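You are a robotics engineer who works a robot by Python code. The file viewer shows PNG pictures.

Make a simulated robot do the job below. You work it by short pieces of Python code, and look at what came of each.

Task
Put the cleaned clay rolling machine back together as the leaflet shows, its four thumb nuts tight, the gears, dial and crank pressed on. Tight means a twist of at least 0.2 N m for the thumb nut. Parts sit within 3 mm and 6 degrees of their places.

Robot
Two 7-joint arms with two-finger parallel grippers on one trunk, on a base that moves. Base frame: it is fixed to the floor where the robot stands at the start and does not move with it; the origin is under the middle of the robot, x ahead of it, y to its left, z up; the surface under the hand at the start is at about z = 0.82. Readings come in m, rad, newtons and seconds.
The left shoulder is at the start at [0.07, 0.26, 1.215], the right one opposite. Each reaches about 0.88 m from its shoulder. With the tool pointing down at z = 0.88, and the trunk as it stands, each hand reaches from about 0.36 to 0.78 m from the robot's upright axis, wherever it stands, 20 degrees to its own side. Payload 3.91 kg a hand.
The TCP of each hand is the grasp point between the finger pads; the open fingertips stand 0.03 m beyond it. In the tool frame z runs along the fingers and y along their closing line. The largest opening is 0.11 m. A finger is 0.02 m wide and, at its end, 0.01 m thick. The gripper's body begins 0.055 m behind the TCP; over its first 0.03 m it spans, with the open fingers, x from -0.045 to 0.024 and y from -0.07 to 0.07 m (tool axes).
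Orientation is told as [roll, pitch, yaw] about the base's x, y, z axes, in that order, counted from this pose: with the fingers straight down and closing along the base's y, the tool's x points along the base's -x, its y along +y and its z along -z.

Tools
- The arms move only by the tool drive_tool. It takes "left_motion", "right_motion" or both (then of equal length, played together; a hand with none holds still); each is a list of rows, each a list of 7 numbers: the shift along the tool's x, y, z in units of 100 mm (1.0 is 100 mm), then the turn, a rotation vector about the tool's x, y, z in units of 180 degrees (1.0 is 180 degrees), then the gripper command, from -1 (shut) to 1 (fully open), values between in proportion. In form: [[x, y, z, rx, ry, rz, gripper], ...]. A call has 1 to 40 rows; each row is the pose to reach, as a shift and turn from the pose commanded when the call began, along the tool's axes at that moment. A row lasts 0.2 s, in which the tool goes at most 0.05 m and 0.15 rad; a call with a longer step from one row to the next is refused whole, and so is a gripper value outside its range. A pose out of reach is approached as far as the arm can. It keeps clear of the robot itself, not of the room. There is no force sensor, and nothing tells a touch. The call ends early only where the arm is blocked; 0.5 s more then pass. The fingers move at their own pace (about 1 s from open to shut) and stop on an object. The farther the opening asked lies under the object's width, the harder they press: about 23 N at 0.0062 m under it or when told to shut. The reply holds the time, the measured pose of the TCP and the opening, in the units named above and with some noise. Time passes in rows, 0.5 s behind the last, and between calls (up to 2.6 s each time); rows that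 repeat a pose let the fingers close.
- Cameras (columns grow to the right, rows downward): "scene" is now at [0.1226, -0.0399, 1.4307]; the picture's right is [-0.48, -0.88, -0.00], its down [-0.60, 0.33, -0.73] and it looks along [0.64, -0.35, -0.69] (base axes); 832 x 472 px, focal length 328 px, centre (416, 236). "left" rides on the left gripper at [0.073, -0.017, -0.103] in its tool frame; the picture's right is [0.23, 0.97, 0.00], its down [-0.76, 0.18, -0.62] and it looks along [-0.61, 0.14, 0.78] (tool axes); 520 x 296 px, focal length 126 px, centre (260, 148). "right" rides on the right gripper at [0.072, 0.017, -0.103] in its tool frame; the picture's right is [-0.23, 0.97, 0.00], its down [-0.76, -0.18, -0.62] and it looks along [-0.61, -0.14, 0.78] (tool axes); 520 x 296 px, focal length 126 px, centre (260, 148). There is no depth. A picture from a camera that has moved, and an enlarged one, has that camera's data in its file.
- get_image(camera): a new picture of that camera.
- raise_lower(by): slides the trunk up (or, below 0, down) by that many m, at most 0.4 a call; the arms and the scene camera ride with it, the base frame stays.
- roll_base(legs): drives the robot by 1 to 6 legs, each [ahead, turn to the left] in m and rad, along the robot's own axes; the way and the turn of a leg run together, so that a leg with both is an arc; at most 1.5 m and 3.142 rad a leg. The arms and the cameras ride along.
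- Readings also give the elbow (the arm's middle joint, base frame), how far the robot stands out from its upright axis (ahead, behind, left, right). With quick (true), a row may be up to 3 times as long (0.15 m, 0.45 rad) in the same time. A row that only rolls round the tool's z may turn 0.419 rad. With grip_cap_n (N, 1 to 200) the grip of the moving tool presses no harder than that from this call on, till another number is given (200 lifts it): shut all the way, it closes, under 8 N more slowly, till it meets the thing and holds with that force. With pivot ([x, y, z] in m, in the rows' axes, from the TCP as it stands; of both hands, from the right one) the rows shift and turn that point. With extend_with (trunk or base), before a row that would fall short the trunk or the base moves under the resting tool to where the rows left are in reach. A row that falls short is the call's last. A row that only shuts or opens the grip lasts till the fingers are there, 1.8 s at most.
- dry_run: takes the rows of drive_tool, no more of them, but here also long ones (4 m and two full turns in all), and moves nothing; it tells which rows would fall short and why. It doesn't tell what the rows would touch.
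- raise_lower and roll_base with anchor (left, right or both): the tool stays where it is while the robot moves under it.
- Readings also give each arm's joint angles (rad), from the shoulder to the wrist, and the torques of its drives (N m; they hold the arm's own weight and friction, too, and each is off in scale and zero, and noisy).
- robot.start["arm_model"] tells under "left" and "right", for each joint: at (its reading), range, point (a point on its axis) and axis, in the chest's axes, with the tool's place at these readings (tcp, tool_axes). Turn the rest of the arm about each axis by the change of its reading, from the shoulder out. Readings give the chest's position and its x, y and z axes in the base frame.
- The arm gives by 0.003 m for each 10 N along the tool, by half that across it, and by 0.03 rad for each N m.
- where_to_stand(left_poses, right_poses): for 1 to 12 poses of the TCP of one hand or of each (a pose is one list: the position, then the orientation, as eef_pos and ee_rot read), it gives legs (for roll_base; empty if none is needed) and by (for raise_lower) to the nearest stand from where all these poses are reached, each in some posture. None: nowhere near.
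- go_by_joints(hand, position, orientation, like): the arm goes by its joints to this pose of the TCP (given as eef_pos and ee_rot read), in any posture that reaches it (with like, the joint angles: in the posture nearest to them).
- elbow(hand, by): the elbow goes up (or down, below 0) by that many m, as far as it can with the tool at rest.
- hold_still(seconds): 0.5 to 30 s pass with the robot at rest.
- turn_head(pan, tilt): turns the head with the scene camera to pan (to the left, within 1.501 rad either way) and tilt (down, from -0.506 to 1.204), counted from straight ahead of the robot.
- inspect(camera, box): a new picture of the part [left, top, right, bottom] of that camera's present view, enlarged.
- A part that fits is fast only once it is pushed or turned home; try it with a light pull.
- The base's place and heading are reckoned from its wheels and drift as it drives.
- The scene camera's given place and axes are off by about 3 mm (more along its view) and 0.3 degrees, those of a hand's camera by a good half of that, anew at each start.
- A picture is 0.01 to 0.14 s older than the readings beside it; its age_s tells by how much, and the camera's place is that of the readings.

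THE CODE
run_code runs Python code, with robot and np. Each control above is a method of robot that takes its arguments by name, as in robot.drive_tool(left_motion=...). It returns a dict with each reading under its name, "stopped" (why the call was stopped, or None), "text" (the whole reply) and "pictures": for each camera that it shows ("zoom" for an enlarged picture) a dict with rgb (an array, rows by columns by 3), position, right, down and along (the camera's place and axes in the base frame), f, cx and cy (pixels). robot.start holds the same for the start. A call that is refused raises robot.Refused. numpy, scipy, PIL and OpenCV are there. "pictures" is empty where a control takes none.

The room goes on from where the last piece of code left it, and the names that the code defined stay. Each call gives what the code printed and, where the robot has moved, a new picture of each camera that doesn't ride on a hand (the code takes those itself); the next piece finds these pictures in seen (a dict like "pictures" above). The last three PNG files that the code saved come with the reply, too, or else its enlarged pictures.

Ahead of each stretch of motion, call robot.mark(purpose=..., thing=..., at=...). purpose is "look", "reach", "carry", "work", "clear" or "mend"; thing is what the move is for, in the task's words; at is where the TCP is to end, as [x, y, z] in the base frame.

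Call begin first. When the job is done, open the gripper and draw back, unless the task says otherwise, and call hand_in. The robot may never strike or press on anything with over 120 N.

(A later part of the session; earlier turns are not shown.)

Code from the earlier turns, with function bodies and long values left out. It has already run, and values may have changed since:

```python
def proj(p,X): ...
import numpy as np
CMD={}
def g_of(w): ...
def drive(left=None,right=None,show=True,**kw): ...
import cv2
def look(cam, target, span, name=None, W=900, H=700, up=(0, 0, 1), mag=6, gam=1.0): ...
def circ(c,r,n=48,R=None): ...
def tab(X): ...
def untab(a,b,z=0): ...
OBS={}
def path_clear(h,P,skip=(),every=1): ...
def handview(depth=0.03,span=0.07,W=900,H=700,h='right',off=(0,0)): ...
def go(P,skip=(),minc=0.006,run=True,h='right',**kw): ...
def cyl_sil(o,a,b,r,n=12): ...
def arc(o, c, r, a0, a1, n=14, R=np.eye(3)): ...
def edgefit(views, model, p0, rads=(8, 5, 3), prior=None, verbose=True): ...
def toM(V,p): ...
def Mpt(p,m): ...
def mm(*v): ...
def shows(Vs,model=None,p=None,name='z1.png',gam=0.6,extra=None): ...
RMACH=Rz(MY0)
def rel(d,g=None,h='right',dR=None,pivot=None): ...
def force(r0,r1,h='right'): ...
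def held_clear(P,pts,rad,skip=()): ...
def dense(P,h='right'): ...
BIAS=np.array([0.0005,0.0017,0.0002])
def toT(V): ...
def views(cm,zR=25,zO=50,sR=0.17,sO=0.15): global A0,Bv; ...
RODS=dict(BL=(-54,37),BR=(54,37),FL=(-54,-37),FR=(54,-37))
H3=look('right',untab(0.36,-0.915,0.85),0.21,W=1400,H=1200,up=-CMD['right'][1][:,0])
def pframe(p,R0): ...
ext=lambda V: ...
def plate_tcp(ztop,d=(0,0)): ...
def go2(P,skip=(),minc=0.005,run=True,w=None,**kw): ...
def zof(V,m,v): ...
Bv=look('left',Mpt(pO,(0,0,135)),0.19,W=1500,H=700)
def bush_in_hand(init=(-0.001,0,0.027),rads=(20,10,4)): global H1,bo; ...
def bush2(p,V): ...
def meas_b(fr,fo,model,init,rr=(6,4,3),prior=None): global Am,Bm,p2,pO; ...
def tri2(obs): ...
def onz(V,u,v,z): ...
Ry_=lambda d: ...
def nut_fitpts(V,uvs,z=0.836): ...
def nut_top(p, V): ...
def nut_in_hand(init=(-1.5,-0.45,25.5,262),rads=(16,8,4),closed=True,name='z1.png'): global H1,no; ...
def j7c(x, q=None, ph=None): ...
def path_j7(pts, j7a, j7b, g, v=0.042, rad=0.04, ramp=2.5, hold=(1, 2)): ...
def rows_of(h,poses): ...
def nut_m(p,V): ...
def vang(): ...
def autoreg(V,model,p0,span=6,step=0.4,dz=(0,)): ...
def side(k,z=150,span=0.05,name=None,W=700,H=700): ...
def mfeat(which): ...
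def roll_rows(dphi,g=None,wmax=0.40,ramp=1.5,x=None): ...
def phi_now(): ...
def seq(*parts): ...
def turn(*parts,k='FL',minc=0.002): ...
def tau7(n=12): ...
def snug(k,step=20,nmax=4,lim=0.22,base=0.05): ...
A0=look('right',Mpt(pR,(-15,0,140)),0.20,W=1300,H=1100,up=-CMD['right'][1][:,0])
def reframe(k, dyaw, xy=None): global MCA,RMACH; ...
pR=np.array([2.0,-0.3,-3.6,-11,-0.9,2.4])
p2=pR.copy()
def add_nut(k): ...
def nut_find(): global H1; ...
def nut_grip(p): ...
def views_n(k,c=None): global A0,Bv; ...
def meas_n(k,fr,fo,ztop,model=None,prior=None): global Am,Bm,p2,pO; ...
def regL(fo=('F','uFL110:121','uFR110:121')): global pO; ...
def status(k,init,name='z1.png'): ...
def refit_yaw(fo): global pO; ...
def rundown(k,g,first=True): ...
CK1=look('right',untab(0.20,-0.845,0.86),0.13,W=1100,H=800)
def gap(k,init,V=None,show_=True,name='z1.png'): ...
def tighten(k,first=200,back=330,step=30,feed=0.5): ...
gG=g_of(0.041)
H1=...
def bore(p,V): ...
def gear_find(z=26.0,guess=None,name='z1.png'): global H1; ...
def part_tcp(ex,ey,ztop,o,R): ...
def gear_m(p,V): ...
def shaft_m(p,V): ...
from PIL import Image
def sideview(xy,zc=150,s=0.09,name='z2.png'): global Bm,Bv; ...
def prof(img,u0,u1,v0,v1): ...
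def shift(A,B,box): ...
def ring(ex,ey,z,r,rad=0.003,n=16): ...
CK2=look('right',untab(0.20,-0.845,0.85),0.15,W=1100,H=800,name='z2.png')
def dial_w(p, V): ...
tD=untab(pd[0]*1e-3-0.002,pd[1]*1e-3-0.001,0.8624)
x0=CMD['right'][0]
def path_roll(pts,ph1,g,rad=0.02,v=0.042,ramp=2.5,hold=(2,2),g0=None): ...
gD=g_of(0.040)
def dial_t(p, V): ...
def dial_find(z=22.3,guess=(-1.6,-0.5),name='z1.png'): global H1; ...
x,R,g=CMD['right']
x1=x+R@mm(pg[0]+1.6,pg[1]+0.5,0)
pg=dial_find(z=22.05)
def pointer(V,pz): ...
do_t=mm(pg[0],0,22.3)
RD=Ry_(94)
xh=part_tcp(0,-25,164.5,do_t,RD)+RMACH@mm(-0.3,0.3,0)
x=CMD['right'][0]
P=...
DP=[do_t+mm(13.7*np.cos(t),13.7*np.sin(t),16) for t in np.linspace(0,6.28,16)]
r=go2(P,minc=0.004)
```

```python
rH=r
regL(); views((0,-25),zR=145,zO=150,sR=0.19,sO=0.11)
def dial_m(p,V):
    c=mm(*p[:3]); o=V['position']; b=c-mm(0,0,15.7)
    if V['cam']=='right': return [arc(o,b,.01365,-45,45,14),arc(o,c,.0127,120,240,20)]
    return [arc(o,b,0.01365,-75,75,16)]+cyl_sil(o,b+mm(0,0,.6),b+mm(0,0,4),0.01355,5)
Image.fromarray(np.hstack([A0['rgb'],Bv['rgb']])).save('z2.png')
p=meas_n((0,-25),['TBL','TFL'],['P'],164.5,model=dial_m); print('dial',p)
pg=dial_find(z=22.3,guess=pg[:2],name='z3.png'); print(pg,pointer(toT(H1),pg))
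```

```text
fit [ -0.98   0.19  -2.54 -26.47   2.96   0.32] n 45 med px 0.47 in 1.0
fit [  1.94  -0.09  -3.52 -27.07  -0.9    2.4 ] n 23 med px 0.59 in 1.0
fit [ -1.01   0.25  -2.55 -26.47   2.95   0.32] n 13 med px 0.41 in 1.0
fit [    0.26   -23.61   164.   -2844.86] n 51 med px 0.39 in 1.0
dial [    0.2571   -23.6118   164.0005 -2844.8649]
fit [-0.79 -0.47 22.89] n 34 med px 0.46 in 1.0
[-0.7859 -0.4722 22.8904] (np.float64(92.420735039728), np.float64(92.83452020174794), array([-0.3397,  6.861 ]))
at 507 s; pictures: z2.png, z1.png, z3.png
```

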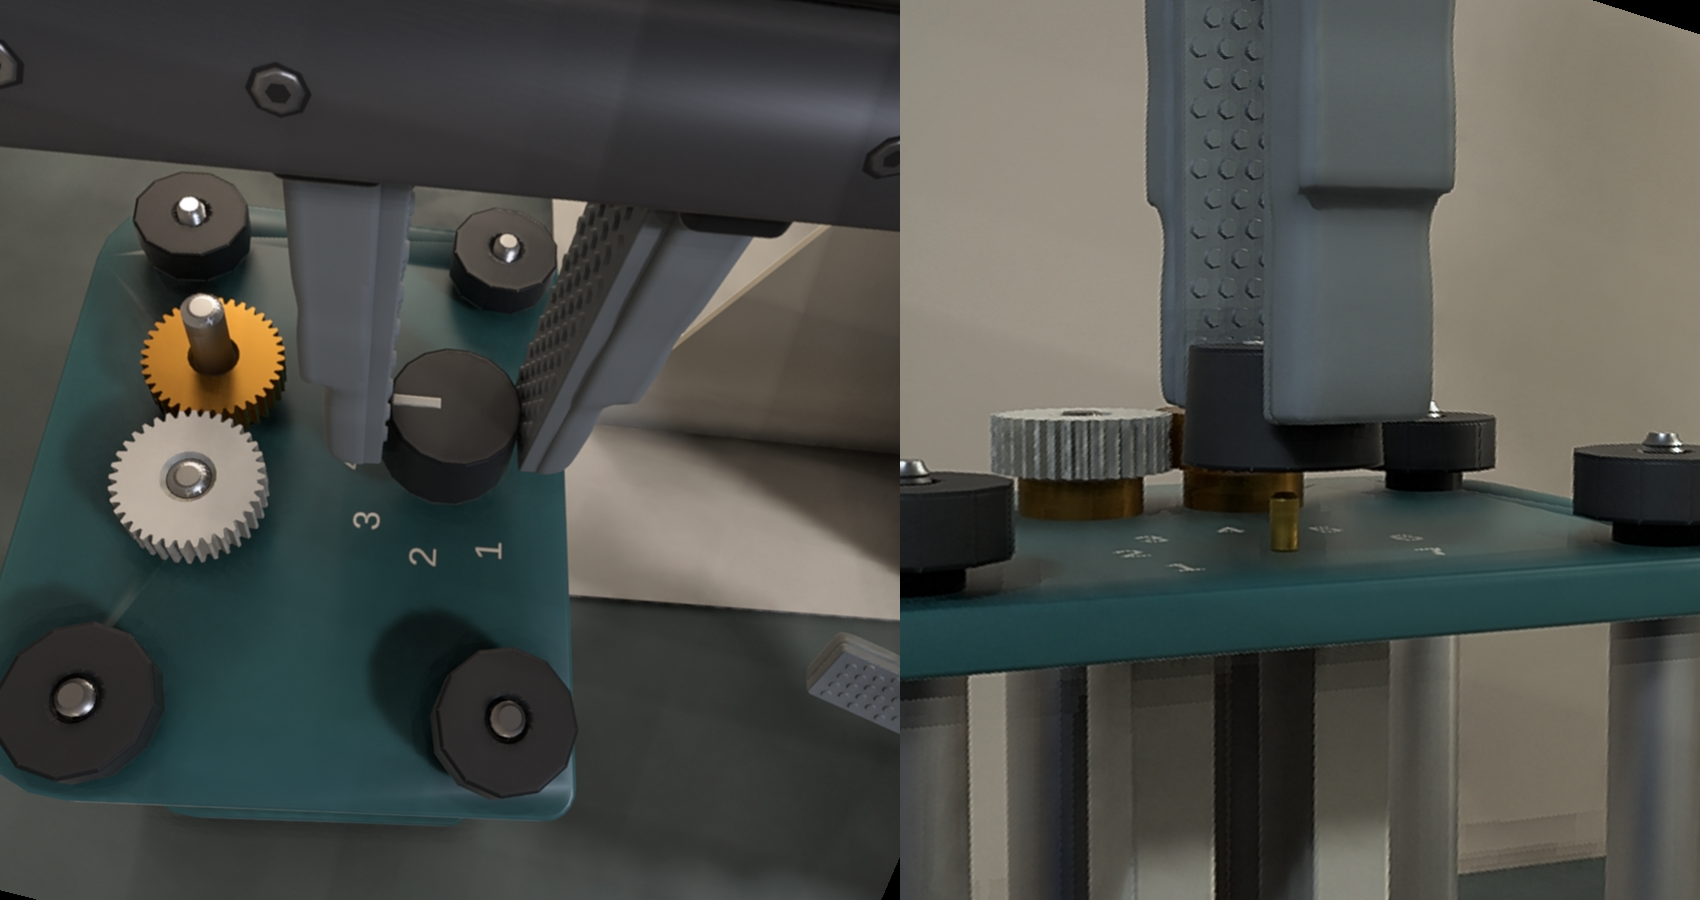

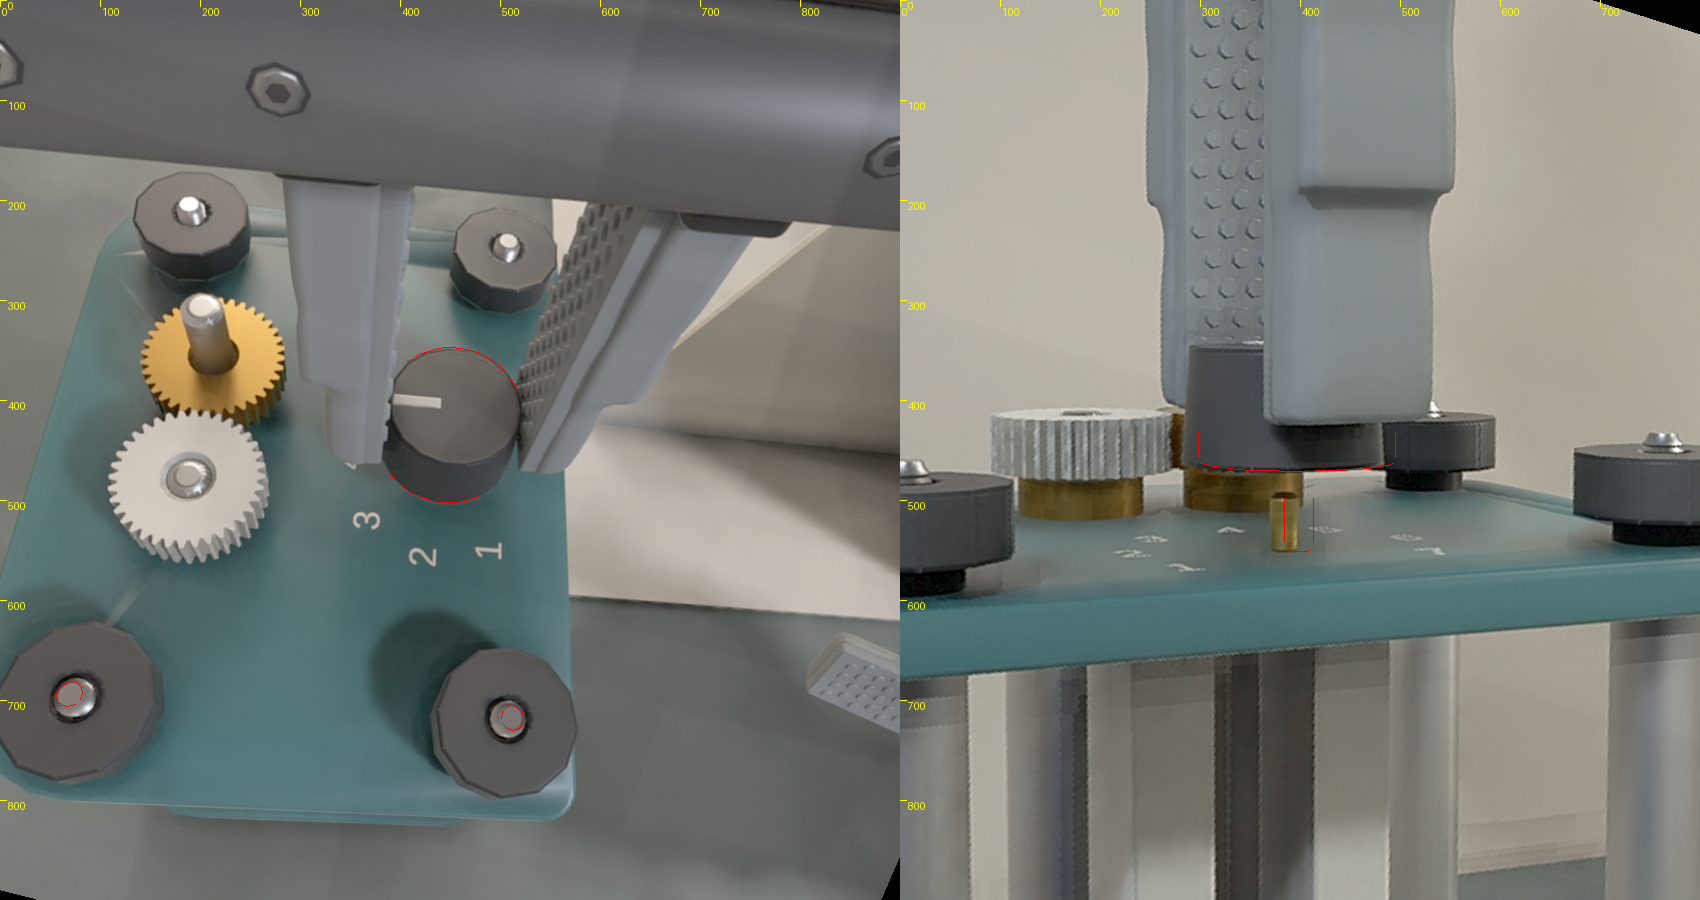

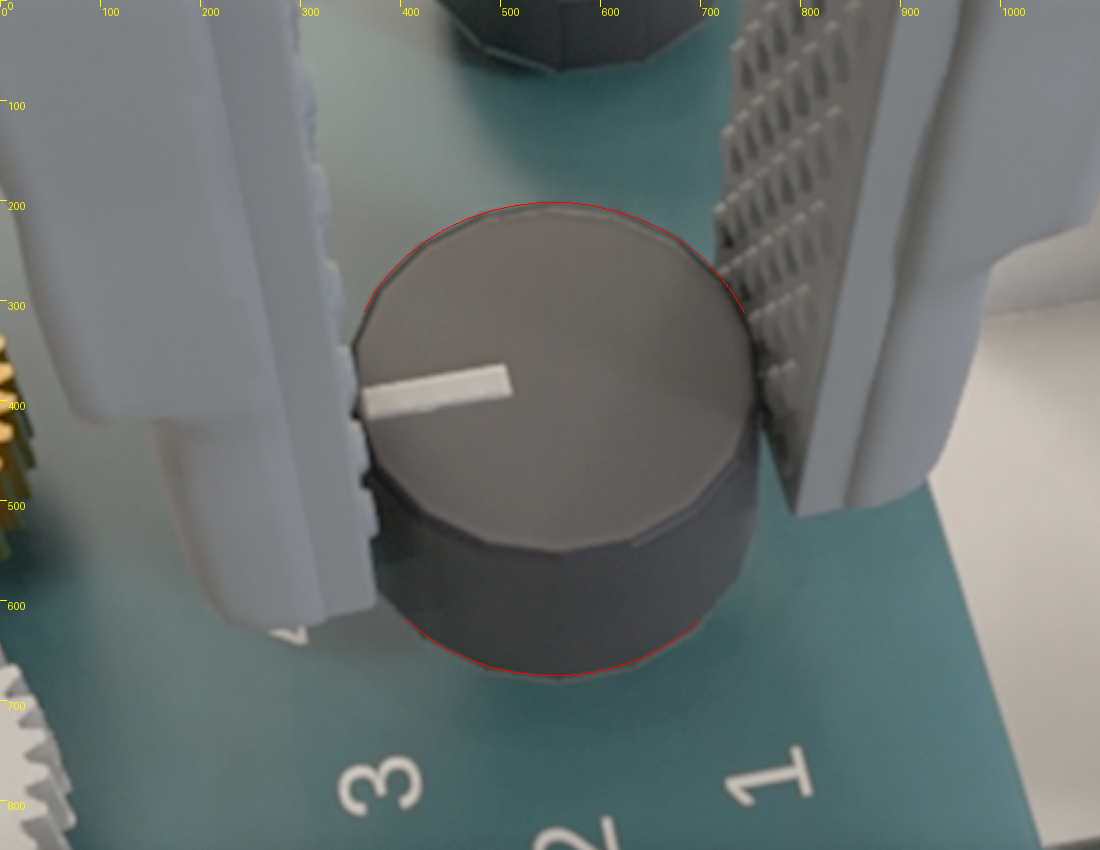

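```python
A0=look('right',Mpt(pR,(-5,0,145)),0.2,W=1400,H=1400,up=-CMD['right'][1][:,0])
p3=edgefit([A0],mfeat(['TBL','TFL','TBR','TFR']),p2,rads=(6,4,3),prior=[3,3,2,8,3,3]); Am=toM(A0,p3)
p=edgefit([Am],dial_m,[0,-24,164],rads=(8,4),prior=[3,3,.01]); print(p)
shows([Am],dial_m,p,name='z1.png',extra=lambda V:[circ(mm(*RODS[k],151.5),.0018) for k in RODS]+[circ(mm(14,25,168.2),.002),circ(mm(-14,25,152.3),.002),circ(mm(-14,25,152.2),.0142)])
Image.fromarray(H3['rgb']).save('z2.png')
```

```text
fit [  2.39  -0.28  -4.53 -24.69  -0.86   2.1 ] n 46 med px 0.34 in 1.0
fit [  0.52 -23.95 164.  ] n 34 med px 0.68 in 1.0
[  0.5188 -23.9535 164.    ]
at 507 s; pictures: z1.png, z2.png
```

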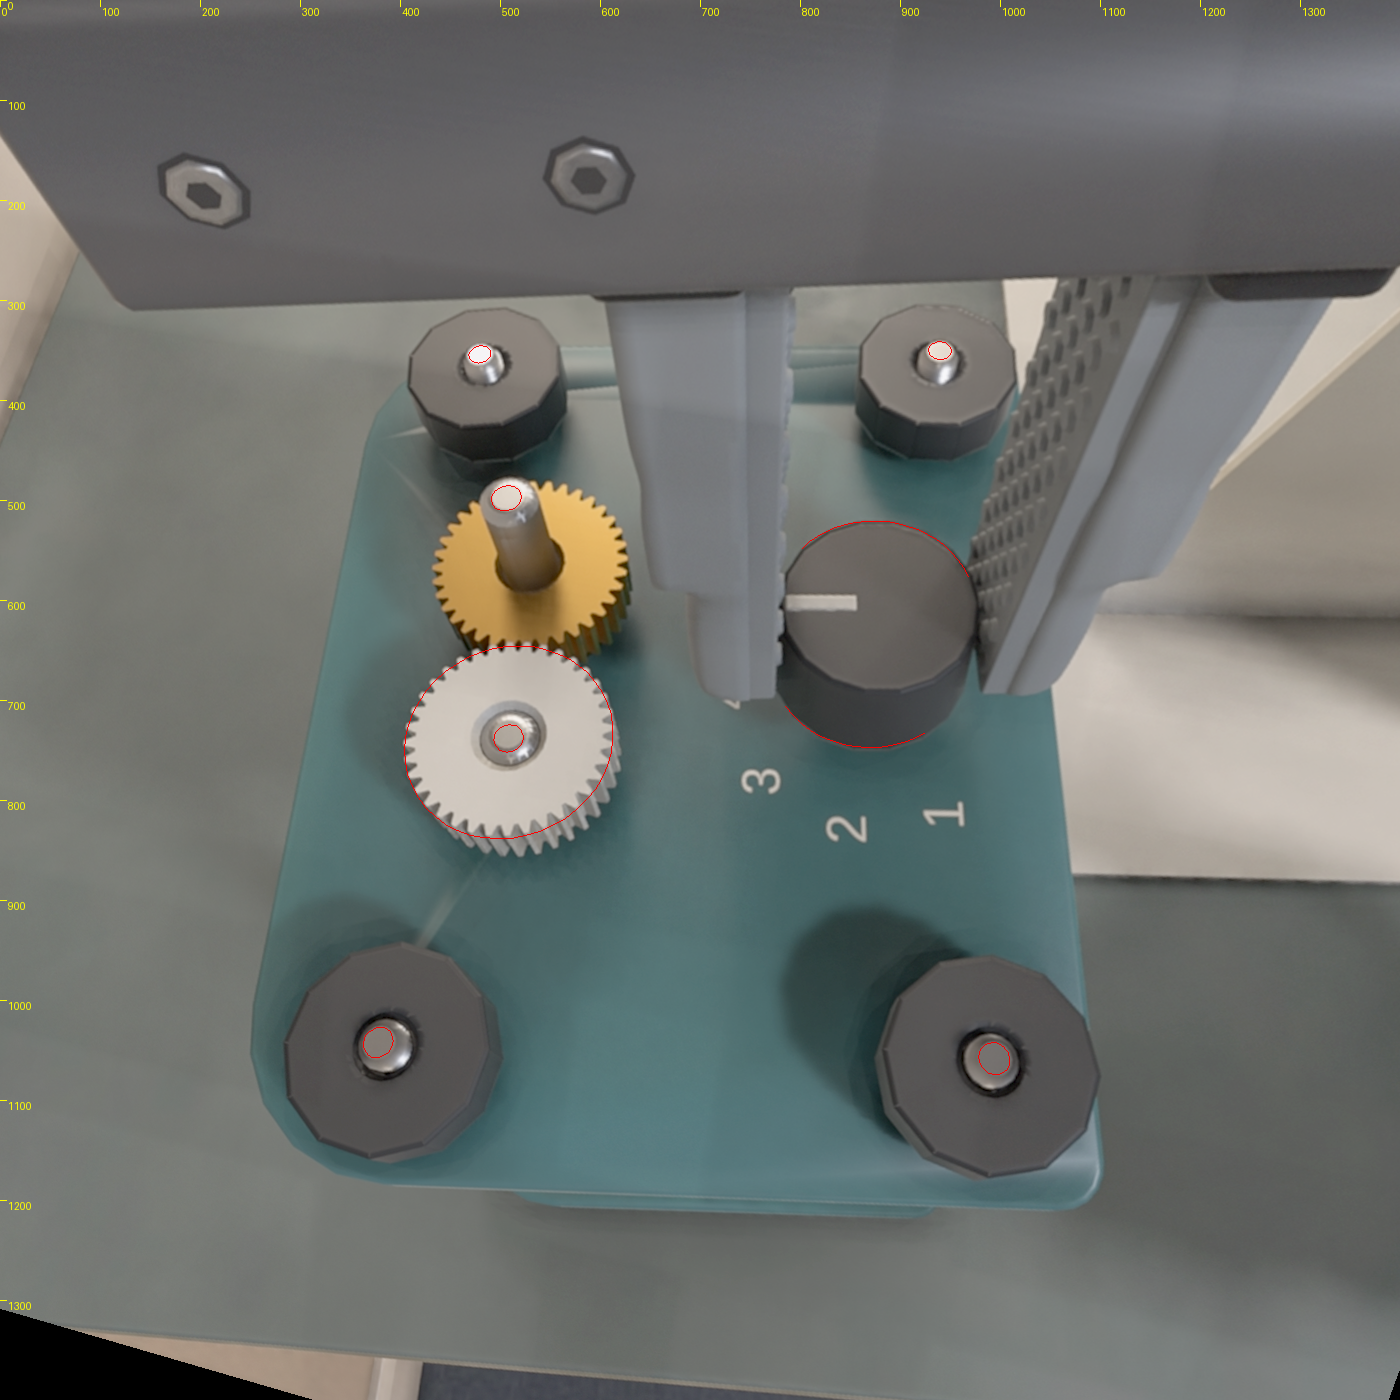

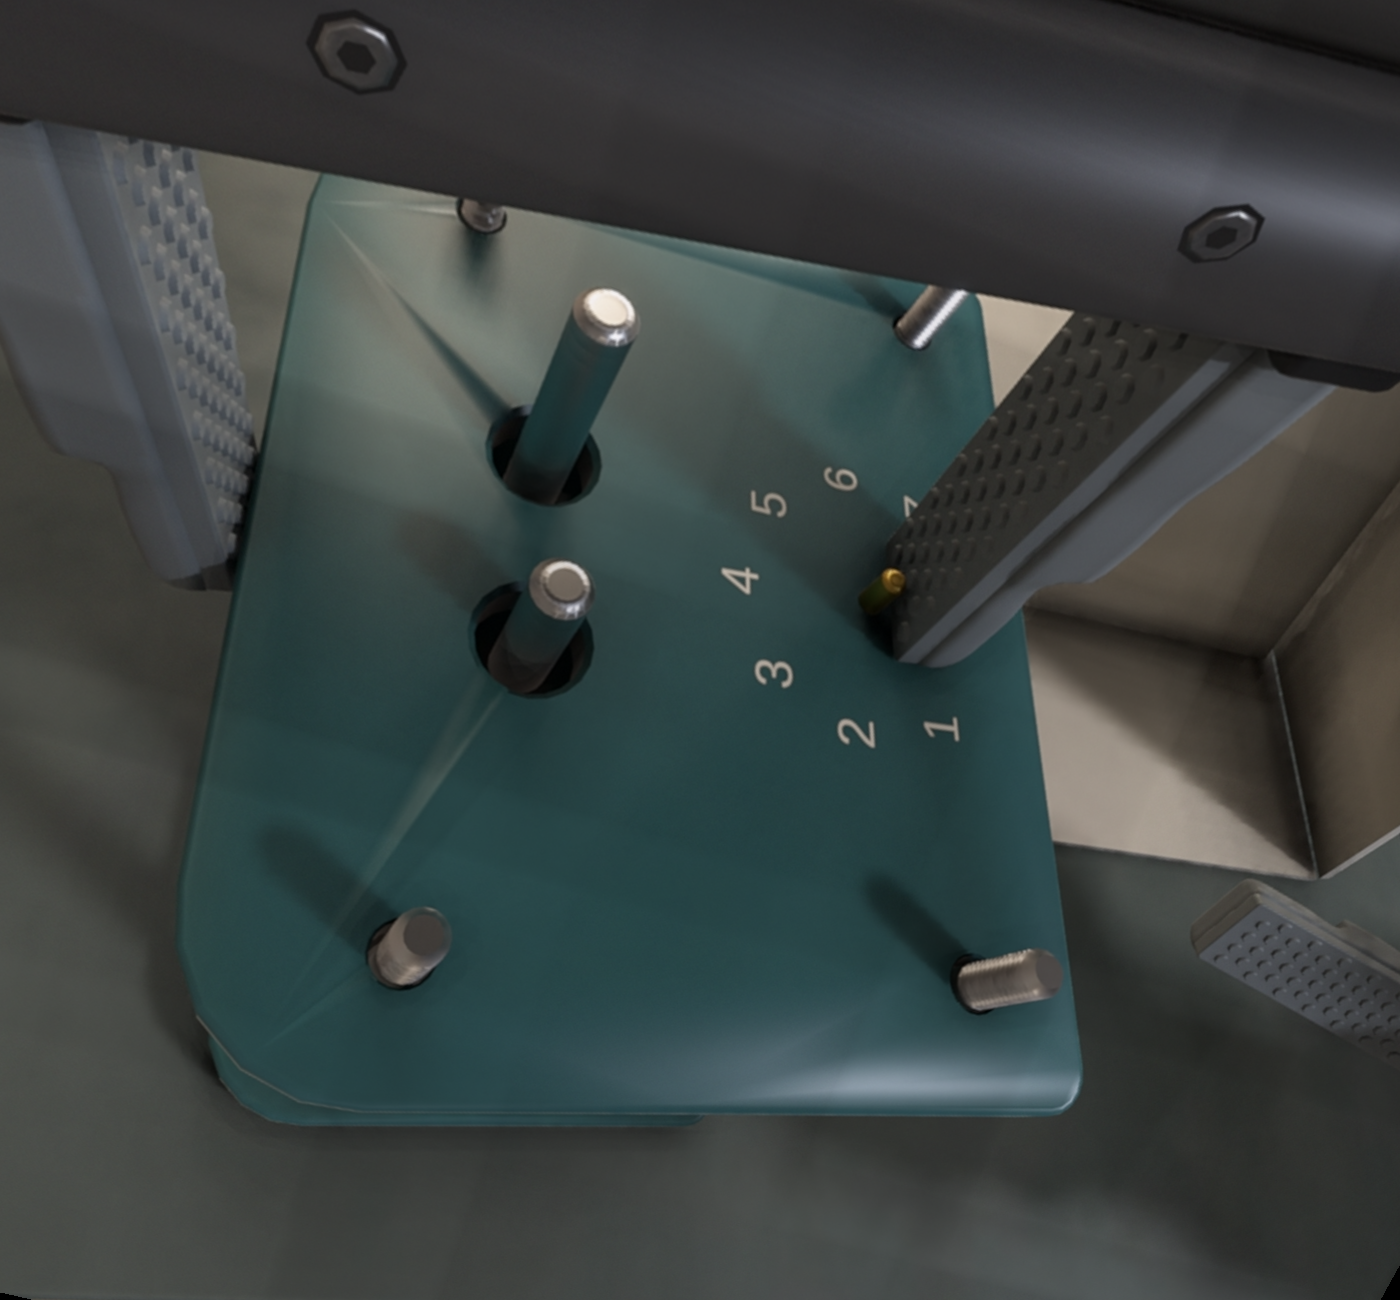

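```python
pa=pointer(Am,p); print(pa)
dz=np.radians(90-(pa[0]+pa[1])/2)*1e3; print(dz)
if abs(dz)<60:
    piv=CMD['right'][0]+CMD['right'][1]@mm(pg[0]+1.6,0,30)
    robot.mark(purpose='work',thing='dial',at=list(rel([-0.5,-1.05,-17])[0]))
    P=[rel([-0.5,-1.05,z],dR=[0,0,dz],pivot=piv) for z in (-1.0,-3,-6,-9,-11.8)]
    r=drive(right=P); f=force(rH,r); print(f, r['right_eef_pos'], CMD['right'][0], r['right_gripper_width'])
    sideview((0,-25),zc=145)
```

```text
(np.float64(89.79075912168712), np.float64(88.09924565602877), array([0.2232, 6.7262]))
18.413181915103696
right t 508.5 cmd [0.6739 0.0026 1.011 ] read-cmd [ 0.1281  2.3811 -0.2385] cam-cmd [ 0.9862  3.6073 -0.5338] rot mrad [1.7 1.2 2.2] w 0.0258
   q [ 1.859 -0.286  2.152  1.37   1.134  0.367 -0.22 ] tau [24.8  -0.92 -6.89 -1.84  0.08 -0.2   0.03] chest [0.0197, -0.2061, 1.266]
(array([-0.2, -0.4, -0.3]), array([ 0.07, -0.06, -0.03])) [0.674, 0.005, 1.0108] [0.6739 0.0026 1.011 ] 0.0258
at 508 s; pictures: scene, z2.png
```

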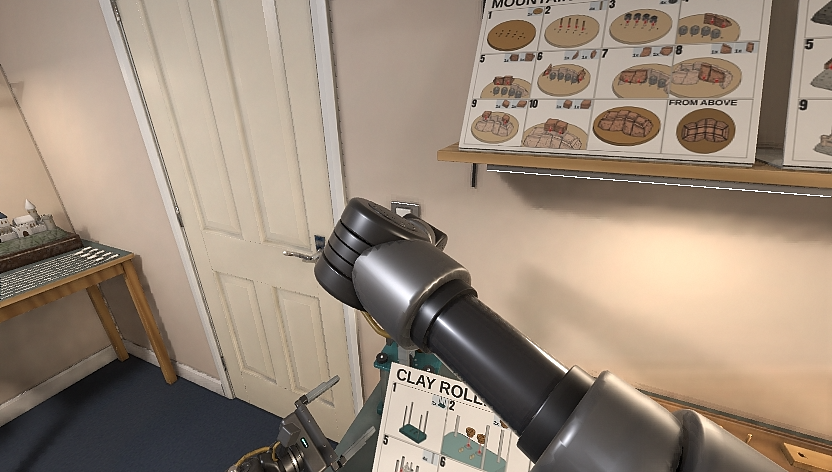

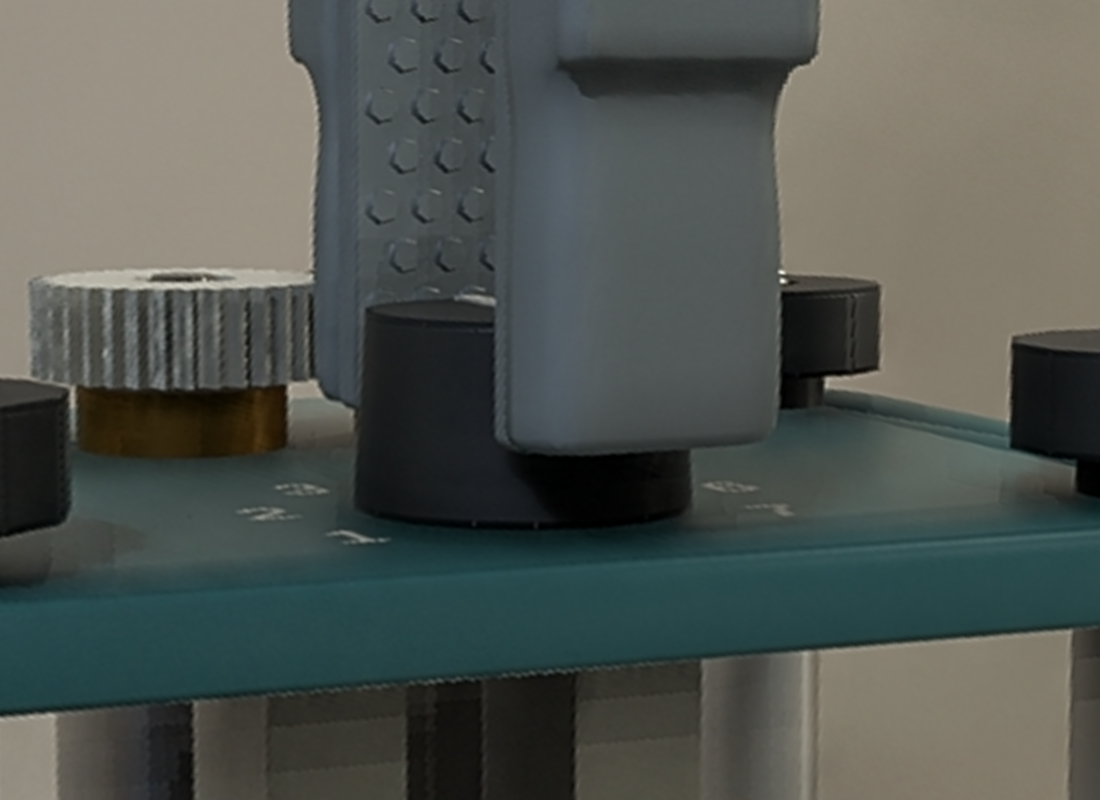

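```python
G00=Bv['rgb'].copy(); rD0=r
r=drive(right=[rel([0,0,z]) for z in (-2,-4,-6.2)]); print(force(rD0,r), r['right_eef_pos'], CMD['right'][0], r['right_gripper_width'])
sideview((0,-25),zc=145); G0=Bv['rgb'].copy()
print('dial',shift(G00,G0,(345,440,480,540)),'finger',shift(G00,G0,(560,30,830,120)),'plate',shift(G00,G0,(40,380,300,560)))
```

```text
right t 509.2 cmd [0.6739 0.0026 1.0048] read-cmd [0.5281 2.0811 6.1615] cam-cmd [1.2781 3.3355 5.8066] rot mrad [ 2.2 -0.   3. ] w 0.0258
   q [ 1.855 -0.283  2.152  1.361  1.134  0.367 -0.218] tau [17.54  0.   -3.55 -0.93  0.25 -0.36  0.11] chest [0.0181, -0.2067, 1.2647]
(array([ -0.6,  -0.1, -13.7]), array([-0.11,  0.07, -0.07])) [0.6744, 0.0047, 1.011] [0.6739 0.0026 1.0048] 0.0258
dial (np.int64(20), np.int64(-14), 0.9811441898345947) finger (np.int64(20), np.int64(-11), 0.9974772334098816) plate (np.int64(20), np.int64(-14), 0.9883012771606445)
at 509 s; pictures: scene, z2.png
```

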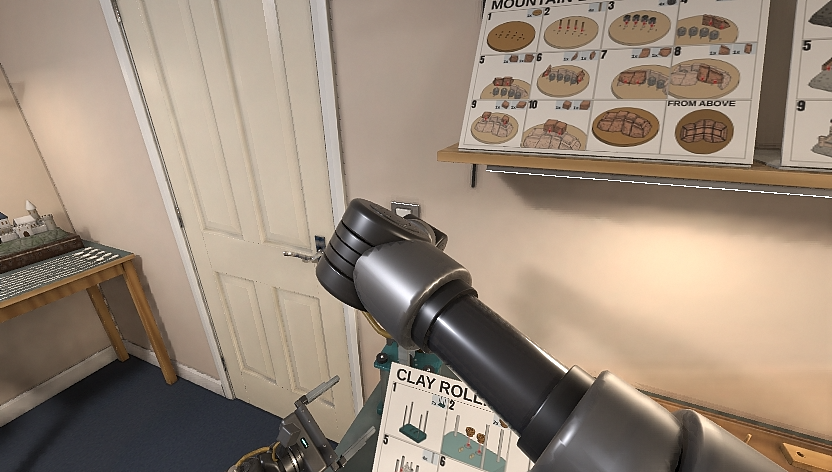

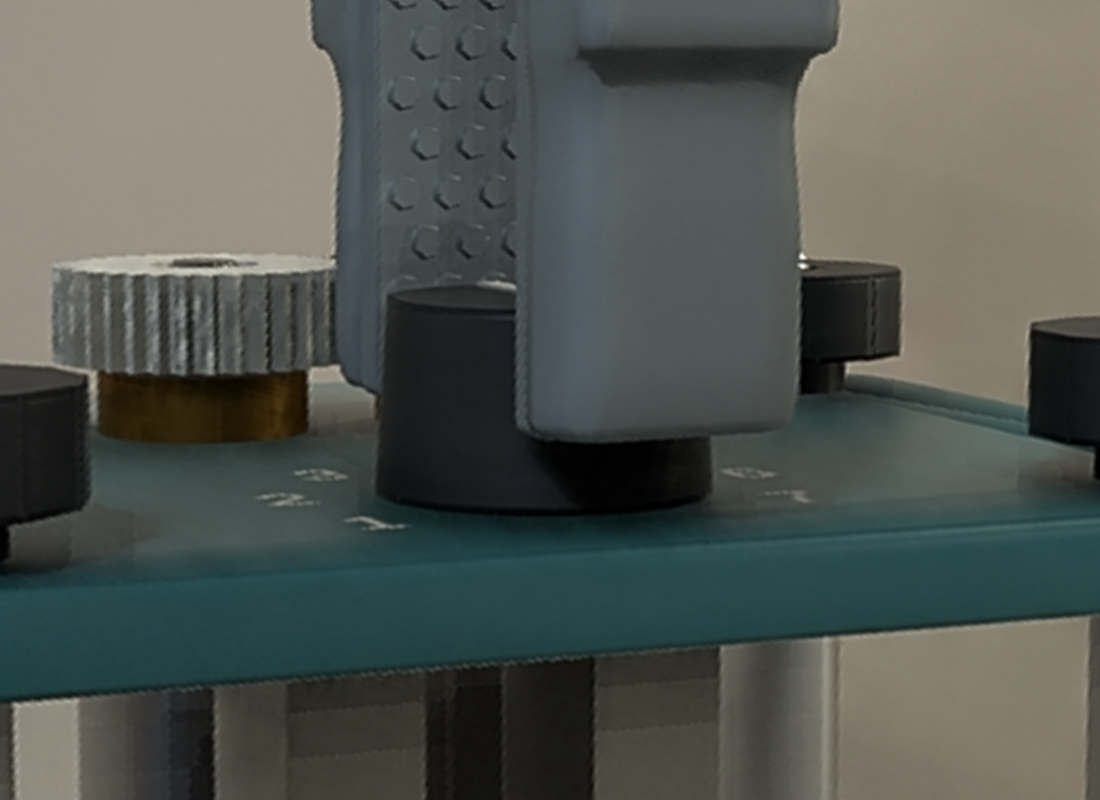

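```python
r=drive(right=[rel([0,0,z]) for z in (5,9.2)]); print(force(rD0,r), r['right_eef_pos'], CMD['right'][0], r['right_gripper_width'])
sideview((0,-25),zc=145)
def shift(A,B,box,m=35):
    a=cv2.cvtColor(A,cv2.COLOR_RGB2GRAY).astype(np.float32); b=cv2.cvtColor(B,cv2.COLOR_RGB2GRAY).astype(np.float32)
    a=np.sqrt(cv2.GaussianBlur(a,(0,0),1.5)+1); b=np.sqrt(cv2.GaussianBlur(b,(0,0),1.5)+1)
    l,t,rr,bb=box
    res=cv2.matchTemplate(b[t-m:bb+m,l-m:rr+m],a[t:bb,l:rr],cv2.TM_CCOEFF_NORMED); j,i=np.unravel_index(res.argmax(),res.shape)
    f=lambda x,y,z:0.5*(x-z)/(x-2*y+z)
    try: return round(float(i-m+f(*res[j,i-1:i+2])),1),round(float(j-m+f(*res[j-1:j+2,i])),1),round(float(res.max()),3)
    except Exception: return int(i-m),int(j-m),float(res.max())
print('dial',shift(G0,Bv['rgb'],(365,440,500,525)),'finger',shift(G0,Bv['rgb'],(580,36,850,120)),'plate',shift(G0,Bv['rgb'],(60,380,320,560)))
```

```text
right t 509.9 cmd [0.6739 0.0026 1.014 ] read-cmd [ 0.6281  2.1811 -3.0385] cam-cmd [ 0.78    2.098  -3.8678] rot mrad [-0.6  1.4  0.9] w 0.0258
   q [ 1.859 -0.288  2.149  1.368  1.14   0.368 -0.218] tau [28.79 -1.32 -7.64 -3.09  0.13 -0.65  0.09] chest [0.0199, -0.207, 1.2643]
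(array([-2.1,  0.2,  6.3]), array([-0.03,  0.04, -0.06])) [0.6745, 0.0048, 1.011] [0.6739 0.0026 1.014 ] 0.0258
dial (-13.0, 1.6, 0.988) finger (-14.1, 1.3, 0.997) plate (-13.2, 2.2, 0.99)
at 510 s; pictures: scene, z2.png
```

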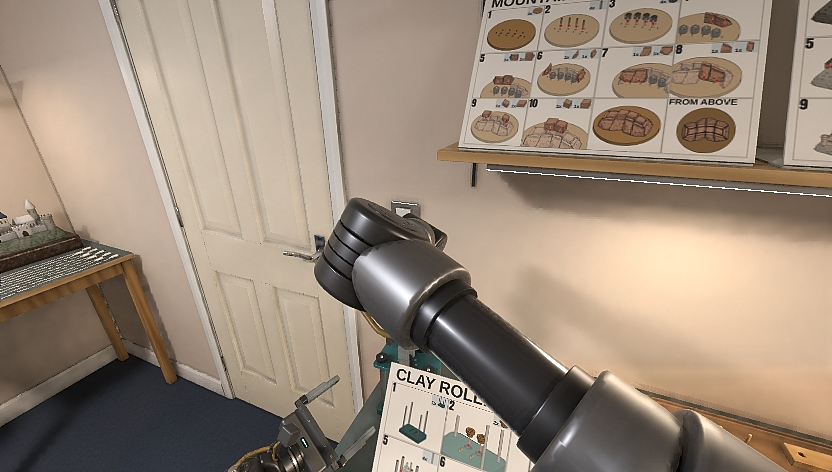

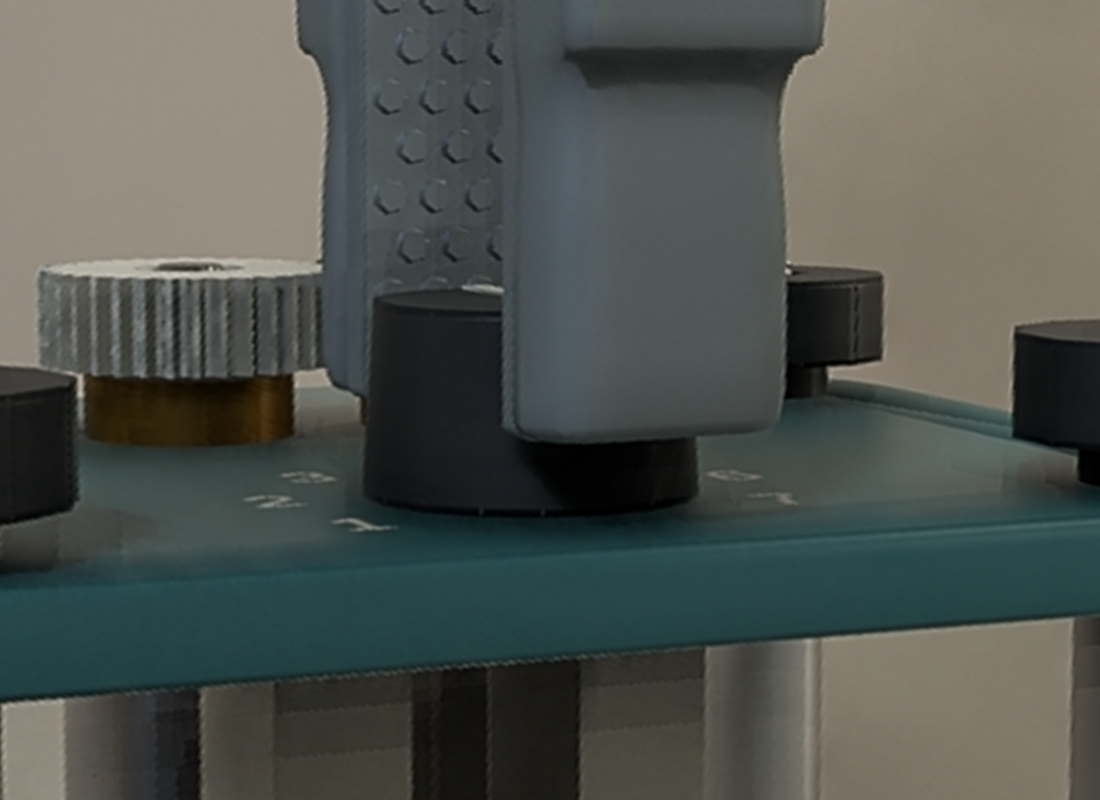

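```python
robot.mark(purpose='clear',thing='dial',at=list(rel([0,0,35])[0]))
r=drive(right=[rel([0,0,0],g=g_of(0.036))])
OBS['dial']=np.vstack([ring(0,-25,140,13.6),ring(0,-25,149,12.8)])
A0=look('right',Mpt(pR,(-5,0,145)),0.2,W=1400,H=1400,up=-CMD['right'][1][:,0])
p3=autoreg(A0,mfeat(['TBL','TFL','TBR','TFR']),p3); p3=edgefit([A0],mfeat(['TBL','TFL','TBR','TFR']),p3,rads=(6,4,3),prior=[3,3,2,8,3,3]); Am=toM(A0,p3)
p=edgefit([Am],dial_m,[0,-25,152],rads=(8,4),prior=[3,3,.01]); print('dial',p,pointer(Am,p))
shows([Am],dial_m,p,name='z1.png')
def hub_w(p,V):   # a,b, zbottom, height, r
    o=V['position']; c=untab(p[0]*1e-3,p[1]*1e-3,p[2]*1e-3); t=c+mm(0,0,p[3])
    return [arc(o,c,p[4]*1e-3,-60,60,14),arc(o,t,p[4]*1e-3,110,250,16)]+cyl_sil(o,c+mm(0,0,11),t-mm(0,0,2),p[4]*1e-3,5)
for V_ in (CK1,CK2):
    q=autoreg(V_,lambda q,V:hub_w([*q[:2],824,20,9],V),np.array([232,-841,0.]),span=4,step=.25)
    ph=edgefit([V_],hub_w,[q[0],q[1],824,20,9],rads=(14,8,4),prior=[3,3,.01,3,1])
shows([CK2],hub_w,ph,name='z2.png')
print('hub top',tri2([(CK1,811,556),(CK2,582,593)]))
print('arm end R',onz(CK1,240,552,0.832),'near hub',onz(CK1,728,645,0.832),'left',onz(CK1,365,504,0.832),onz(CK1,733,568,0.832))
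print('CK2 arm',onz(CK2,463,398,0.832),onz(CK2,508,585,0.832),onz(CK2,551,410,0.832),onz(CK2,597,551,0.832))
for z in (0.865,0.87,0.875): print(z,onz(CK1,271,307,z))
```

```text
right t 510.7 cmd [0.6739 0.0026 1.014 ] read-cmd [1.4281 2.3811 1.1615] cam-cmd [0.7351 3.9095 1.7096] rot mrad [ 1.6 -6.5  1.5] w 0.0357
   q [ 1.862 -0.293  2.145  1.375  1.136  0.363 -0.222] tau [25.22 -0.53 -6.73 -1.83  0.07 -0.22  0.06] chest [0.0204, -0.2062, 1.2654]
fit [  2.96   0.25  -3.68 -25.17  -1.13   1.79] n 46 med px 0.32 in 1.0
fit [  0.37 -25.04 152.  ] n 34 med px 0.57 in 1.0
dial [  0.3733 -25.0436 152.    ] (np.float64(90.98638275432282), np.float64(88.73930383666533), array([0.1482, 6.7346]))
fit [ 232.9  -844.98  824.     19.14    8.79] n 40 med px 0.42 in 0.97
fit [ 236.52 -844.18  824.     19.84    8.75] n 40 med px 0.17 in 0.97
hub top [ 0.2331 -0.8435  0.8416]
arm end R [ 0.1603 -0.8561  0.832 ] near hub [ 0.2253 -0.8519  0.832 ] left [ 0.1726 -0.8429  0.832 ] [ 0.2234 -0.8392  0.832 ]
CK2 arm [ 0.1658 -0.8561  0.832 ] [ 0.2175 -0.852   0.832 ] [ 0.1708 -0.8425  0.832 ] [ 0.2105 -0.8394  0.832 ]
0.865 [ 0.164  -0.8442  0.865 ]
0.87 [ 0.1676 -0.85    0.87  ]
0.875 [ 0.1713 -0.8558  0.875 ]
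at 511 s; pictures: scene, z1.png, z2.png
```

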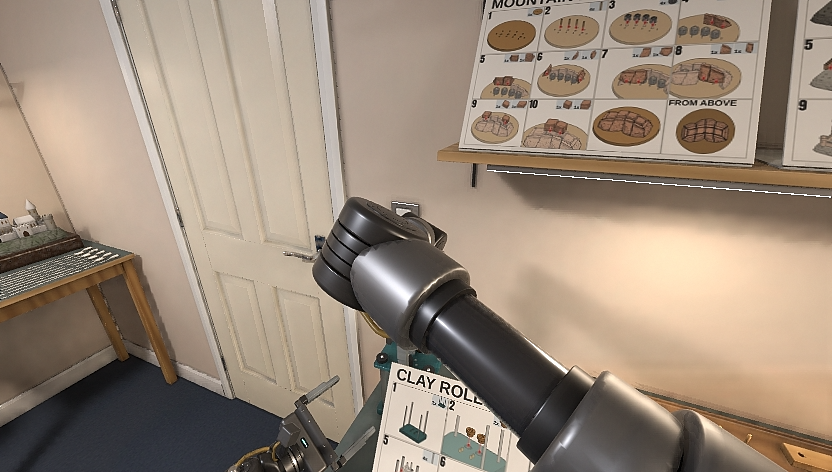

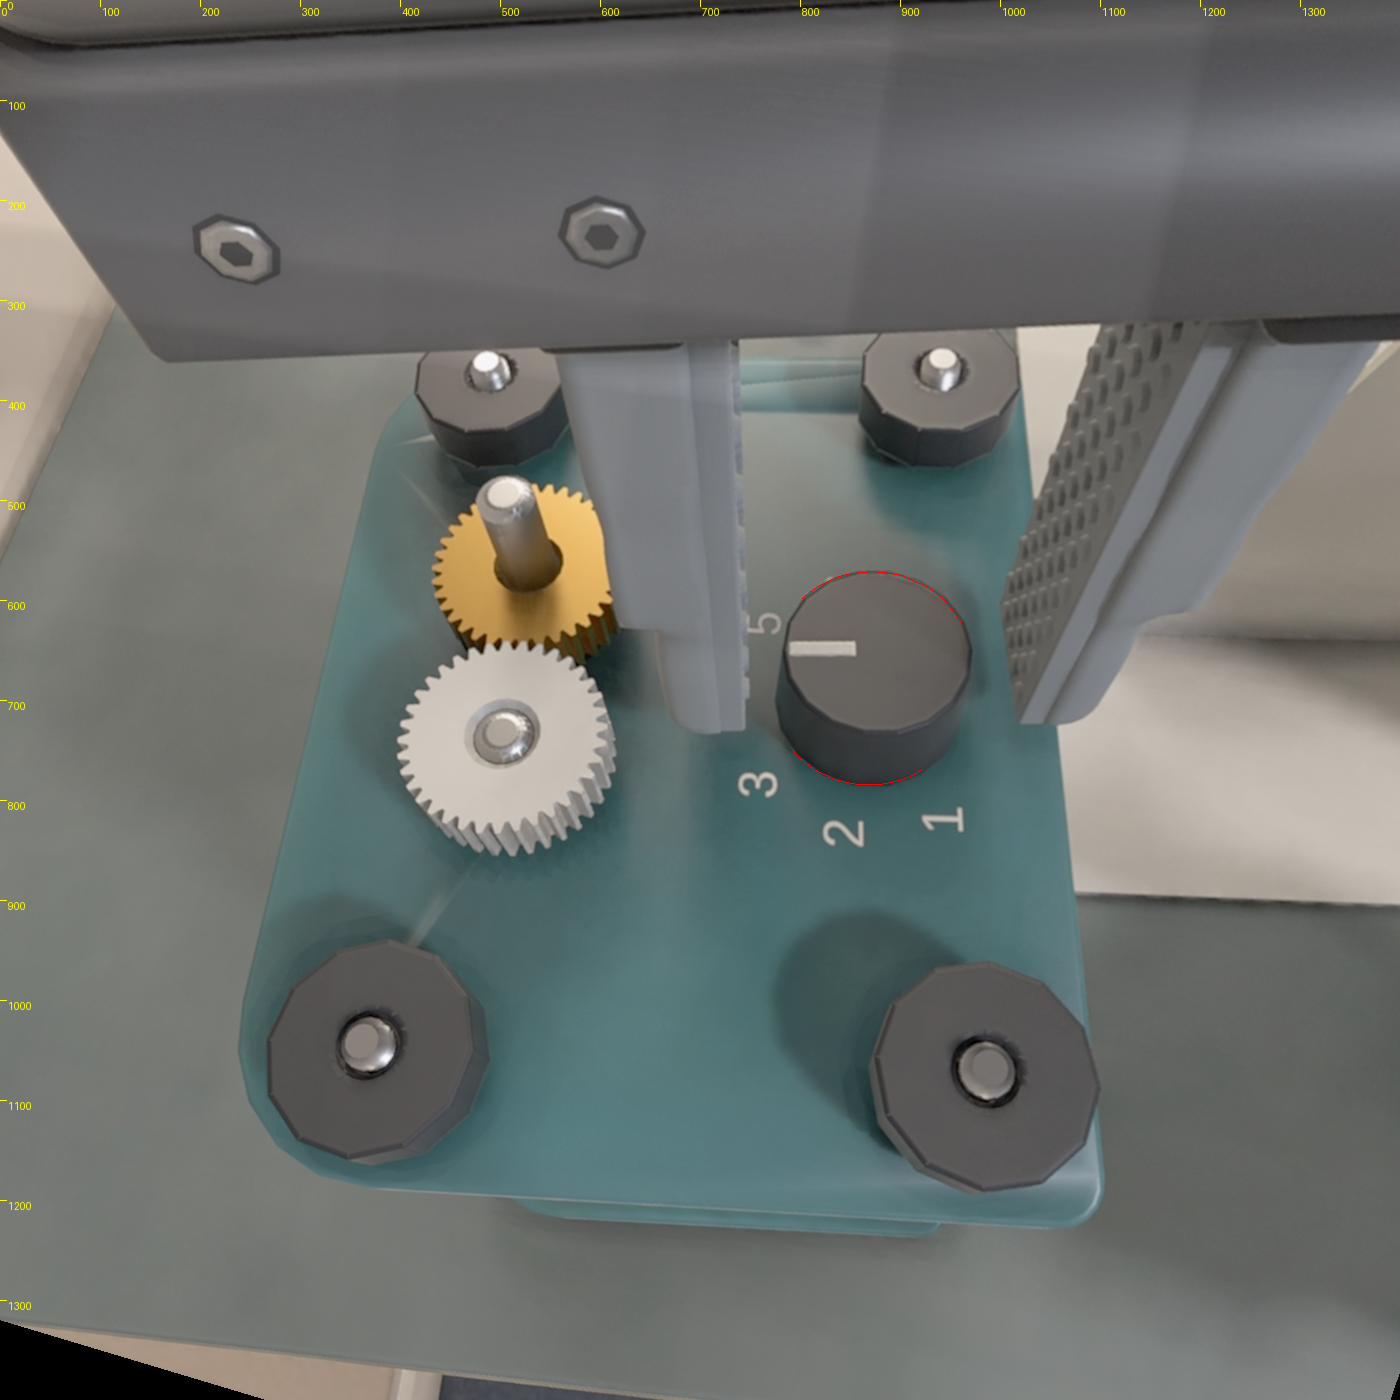

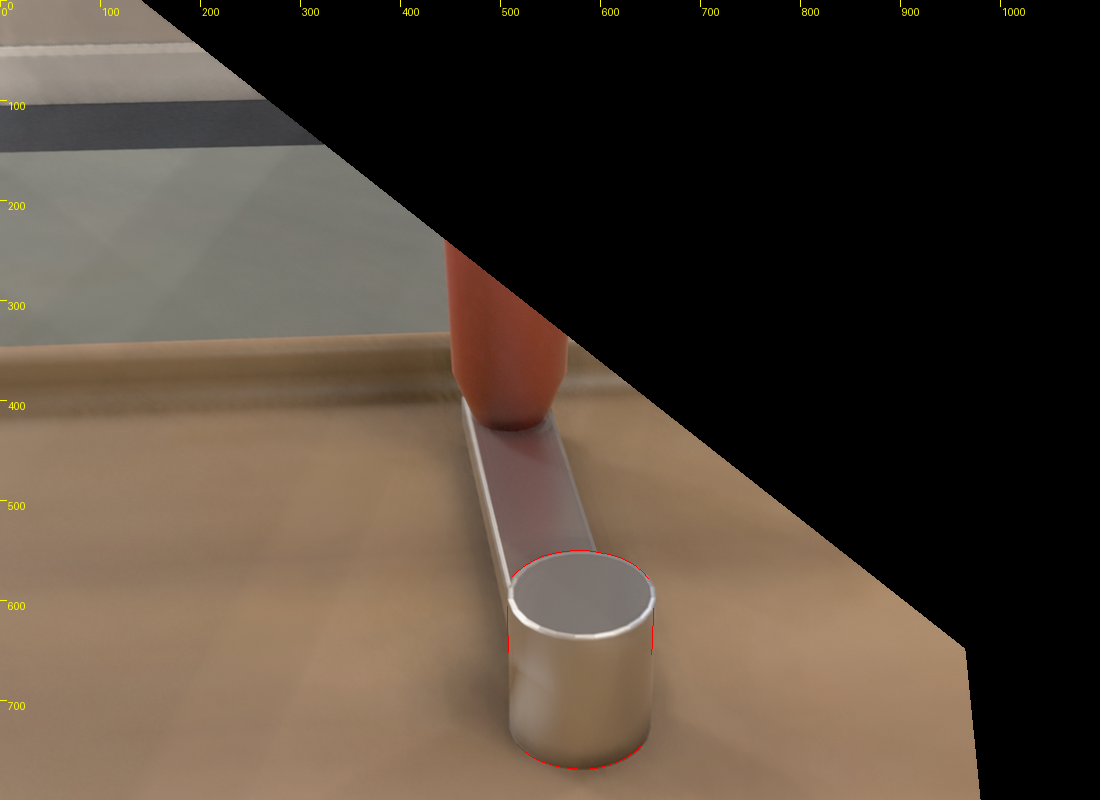

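```python
x0=CMD['right'][0]; gC=g_of(0.034)
tC=untab(0.2335,-0.8445,0.8626)-BIAS*[1,1,0]
P=path_roll([x0,x0+[0,0,0.035],untab(0.335,-0.45,1.02),untab(0.30,-0.72,0.97),tC+[0,0,0.055],tC],4.2,gC,g0=g_of(0.036),hold=(2,2),rad=0.02)
print([np.round(tab(p[0]),3).tolist() for p in P[:4]+P[-5:]], path_clear('right',dense(P)[2:],skip=('dial','crank')))
robot.mark(purpose='reach',thing='crank',at=list(tC))
r=go(P,skip=('dial','crank','pin','top'))
def hub_t(p,V):   # tool frame: x,y,ztop
    o=V['position']; t=mm(*p[:3])
    return [arc(o,t+mm(0,0,19.6),.0088,-60,60,14),arc(o,t,.0088,110,250,16)]
def hub_find(z=18.6,guess=(-1.6,-0.5),name='z1.png'):
    global H1
    H1=handview(0.024,0.07,W=1100,H=1000); T_=toT(H1); p=np.array([*guess,z])
    p=autoreg(T_,hub_t,p,span=4,step=0.25)
    p=edgefit([T_],hub_t,p,rads=(8,4),prior=[3,3,1.0]); shows([T_],hub_t,p,name=name); return p
if r:
    pg=hub_find(); print(pg)
    HK=handview(0.024,0.16,W=1100,H=1000,off=(-0.02,0)); Image.fromarray(HK['rgb']).save('z2.png')
```

```text
[[0.314, -0.105, 1.022], [0.314, -0.111, 1.045], [0.317, -0.152, 1.045], [0.319, -0.193, 1.042], [0.262, -0.792, 0.94], [0.244, -0.826, 0.926], [0.233, -0.846, 0.896], [0.233, -0.846, 0.871], [0.233, -0.846, 0.863]] (0.0153, 'gR', 'tip', 0)
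23 rows (0.0107, 'gR', 'tip', 0) {'q': array([ 1.88,  1.32,  1.94,  1.71,  0.9 , -0.01, -0.56]), 'err': np.float64(0.0), 'leaf': np.float64(0.096), 'shelf': np.float64(0.029), 'marg': np.float64(0.1)} every row is in reach
right t 515.8 cmd [ 0.4798 -0.7171  0.8626] read-cmd [ 2.4733  1.6235 -2.2   ] cam-cmd [ 1.3111  1.5174 -1.518 ] rot mrad [ 1.7 -3.7 -1.5] w 0.0336
   q [ 1.874  1.325  1.951  1.709  0.897 -0.016 -0.564] tau [-1.67 -7.75 -6.    0.42  0.08 -0.2   0.01] chest [0.0191, -0.2064, 1.2664]
fit [-1.4  -1.95 17.84] n 30 med px 0.6 in 0.93
[-1.3955 -1.9452 17.8434]
at 516 s; pictures: scene, z1.png, z2.png
```

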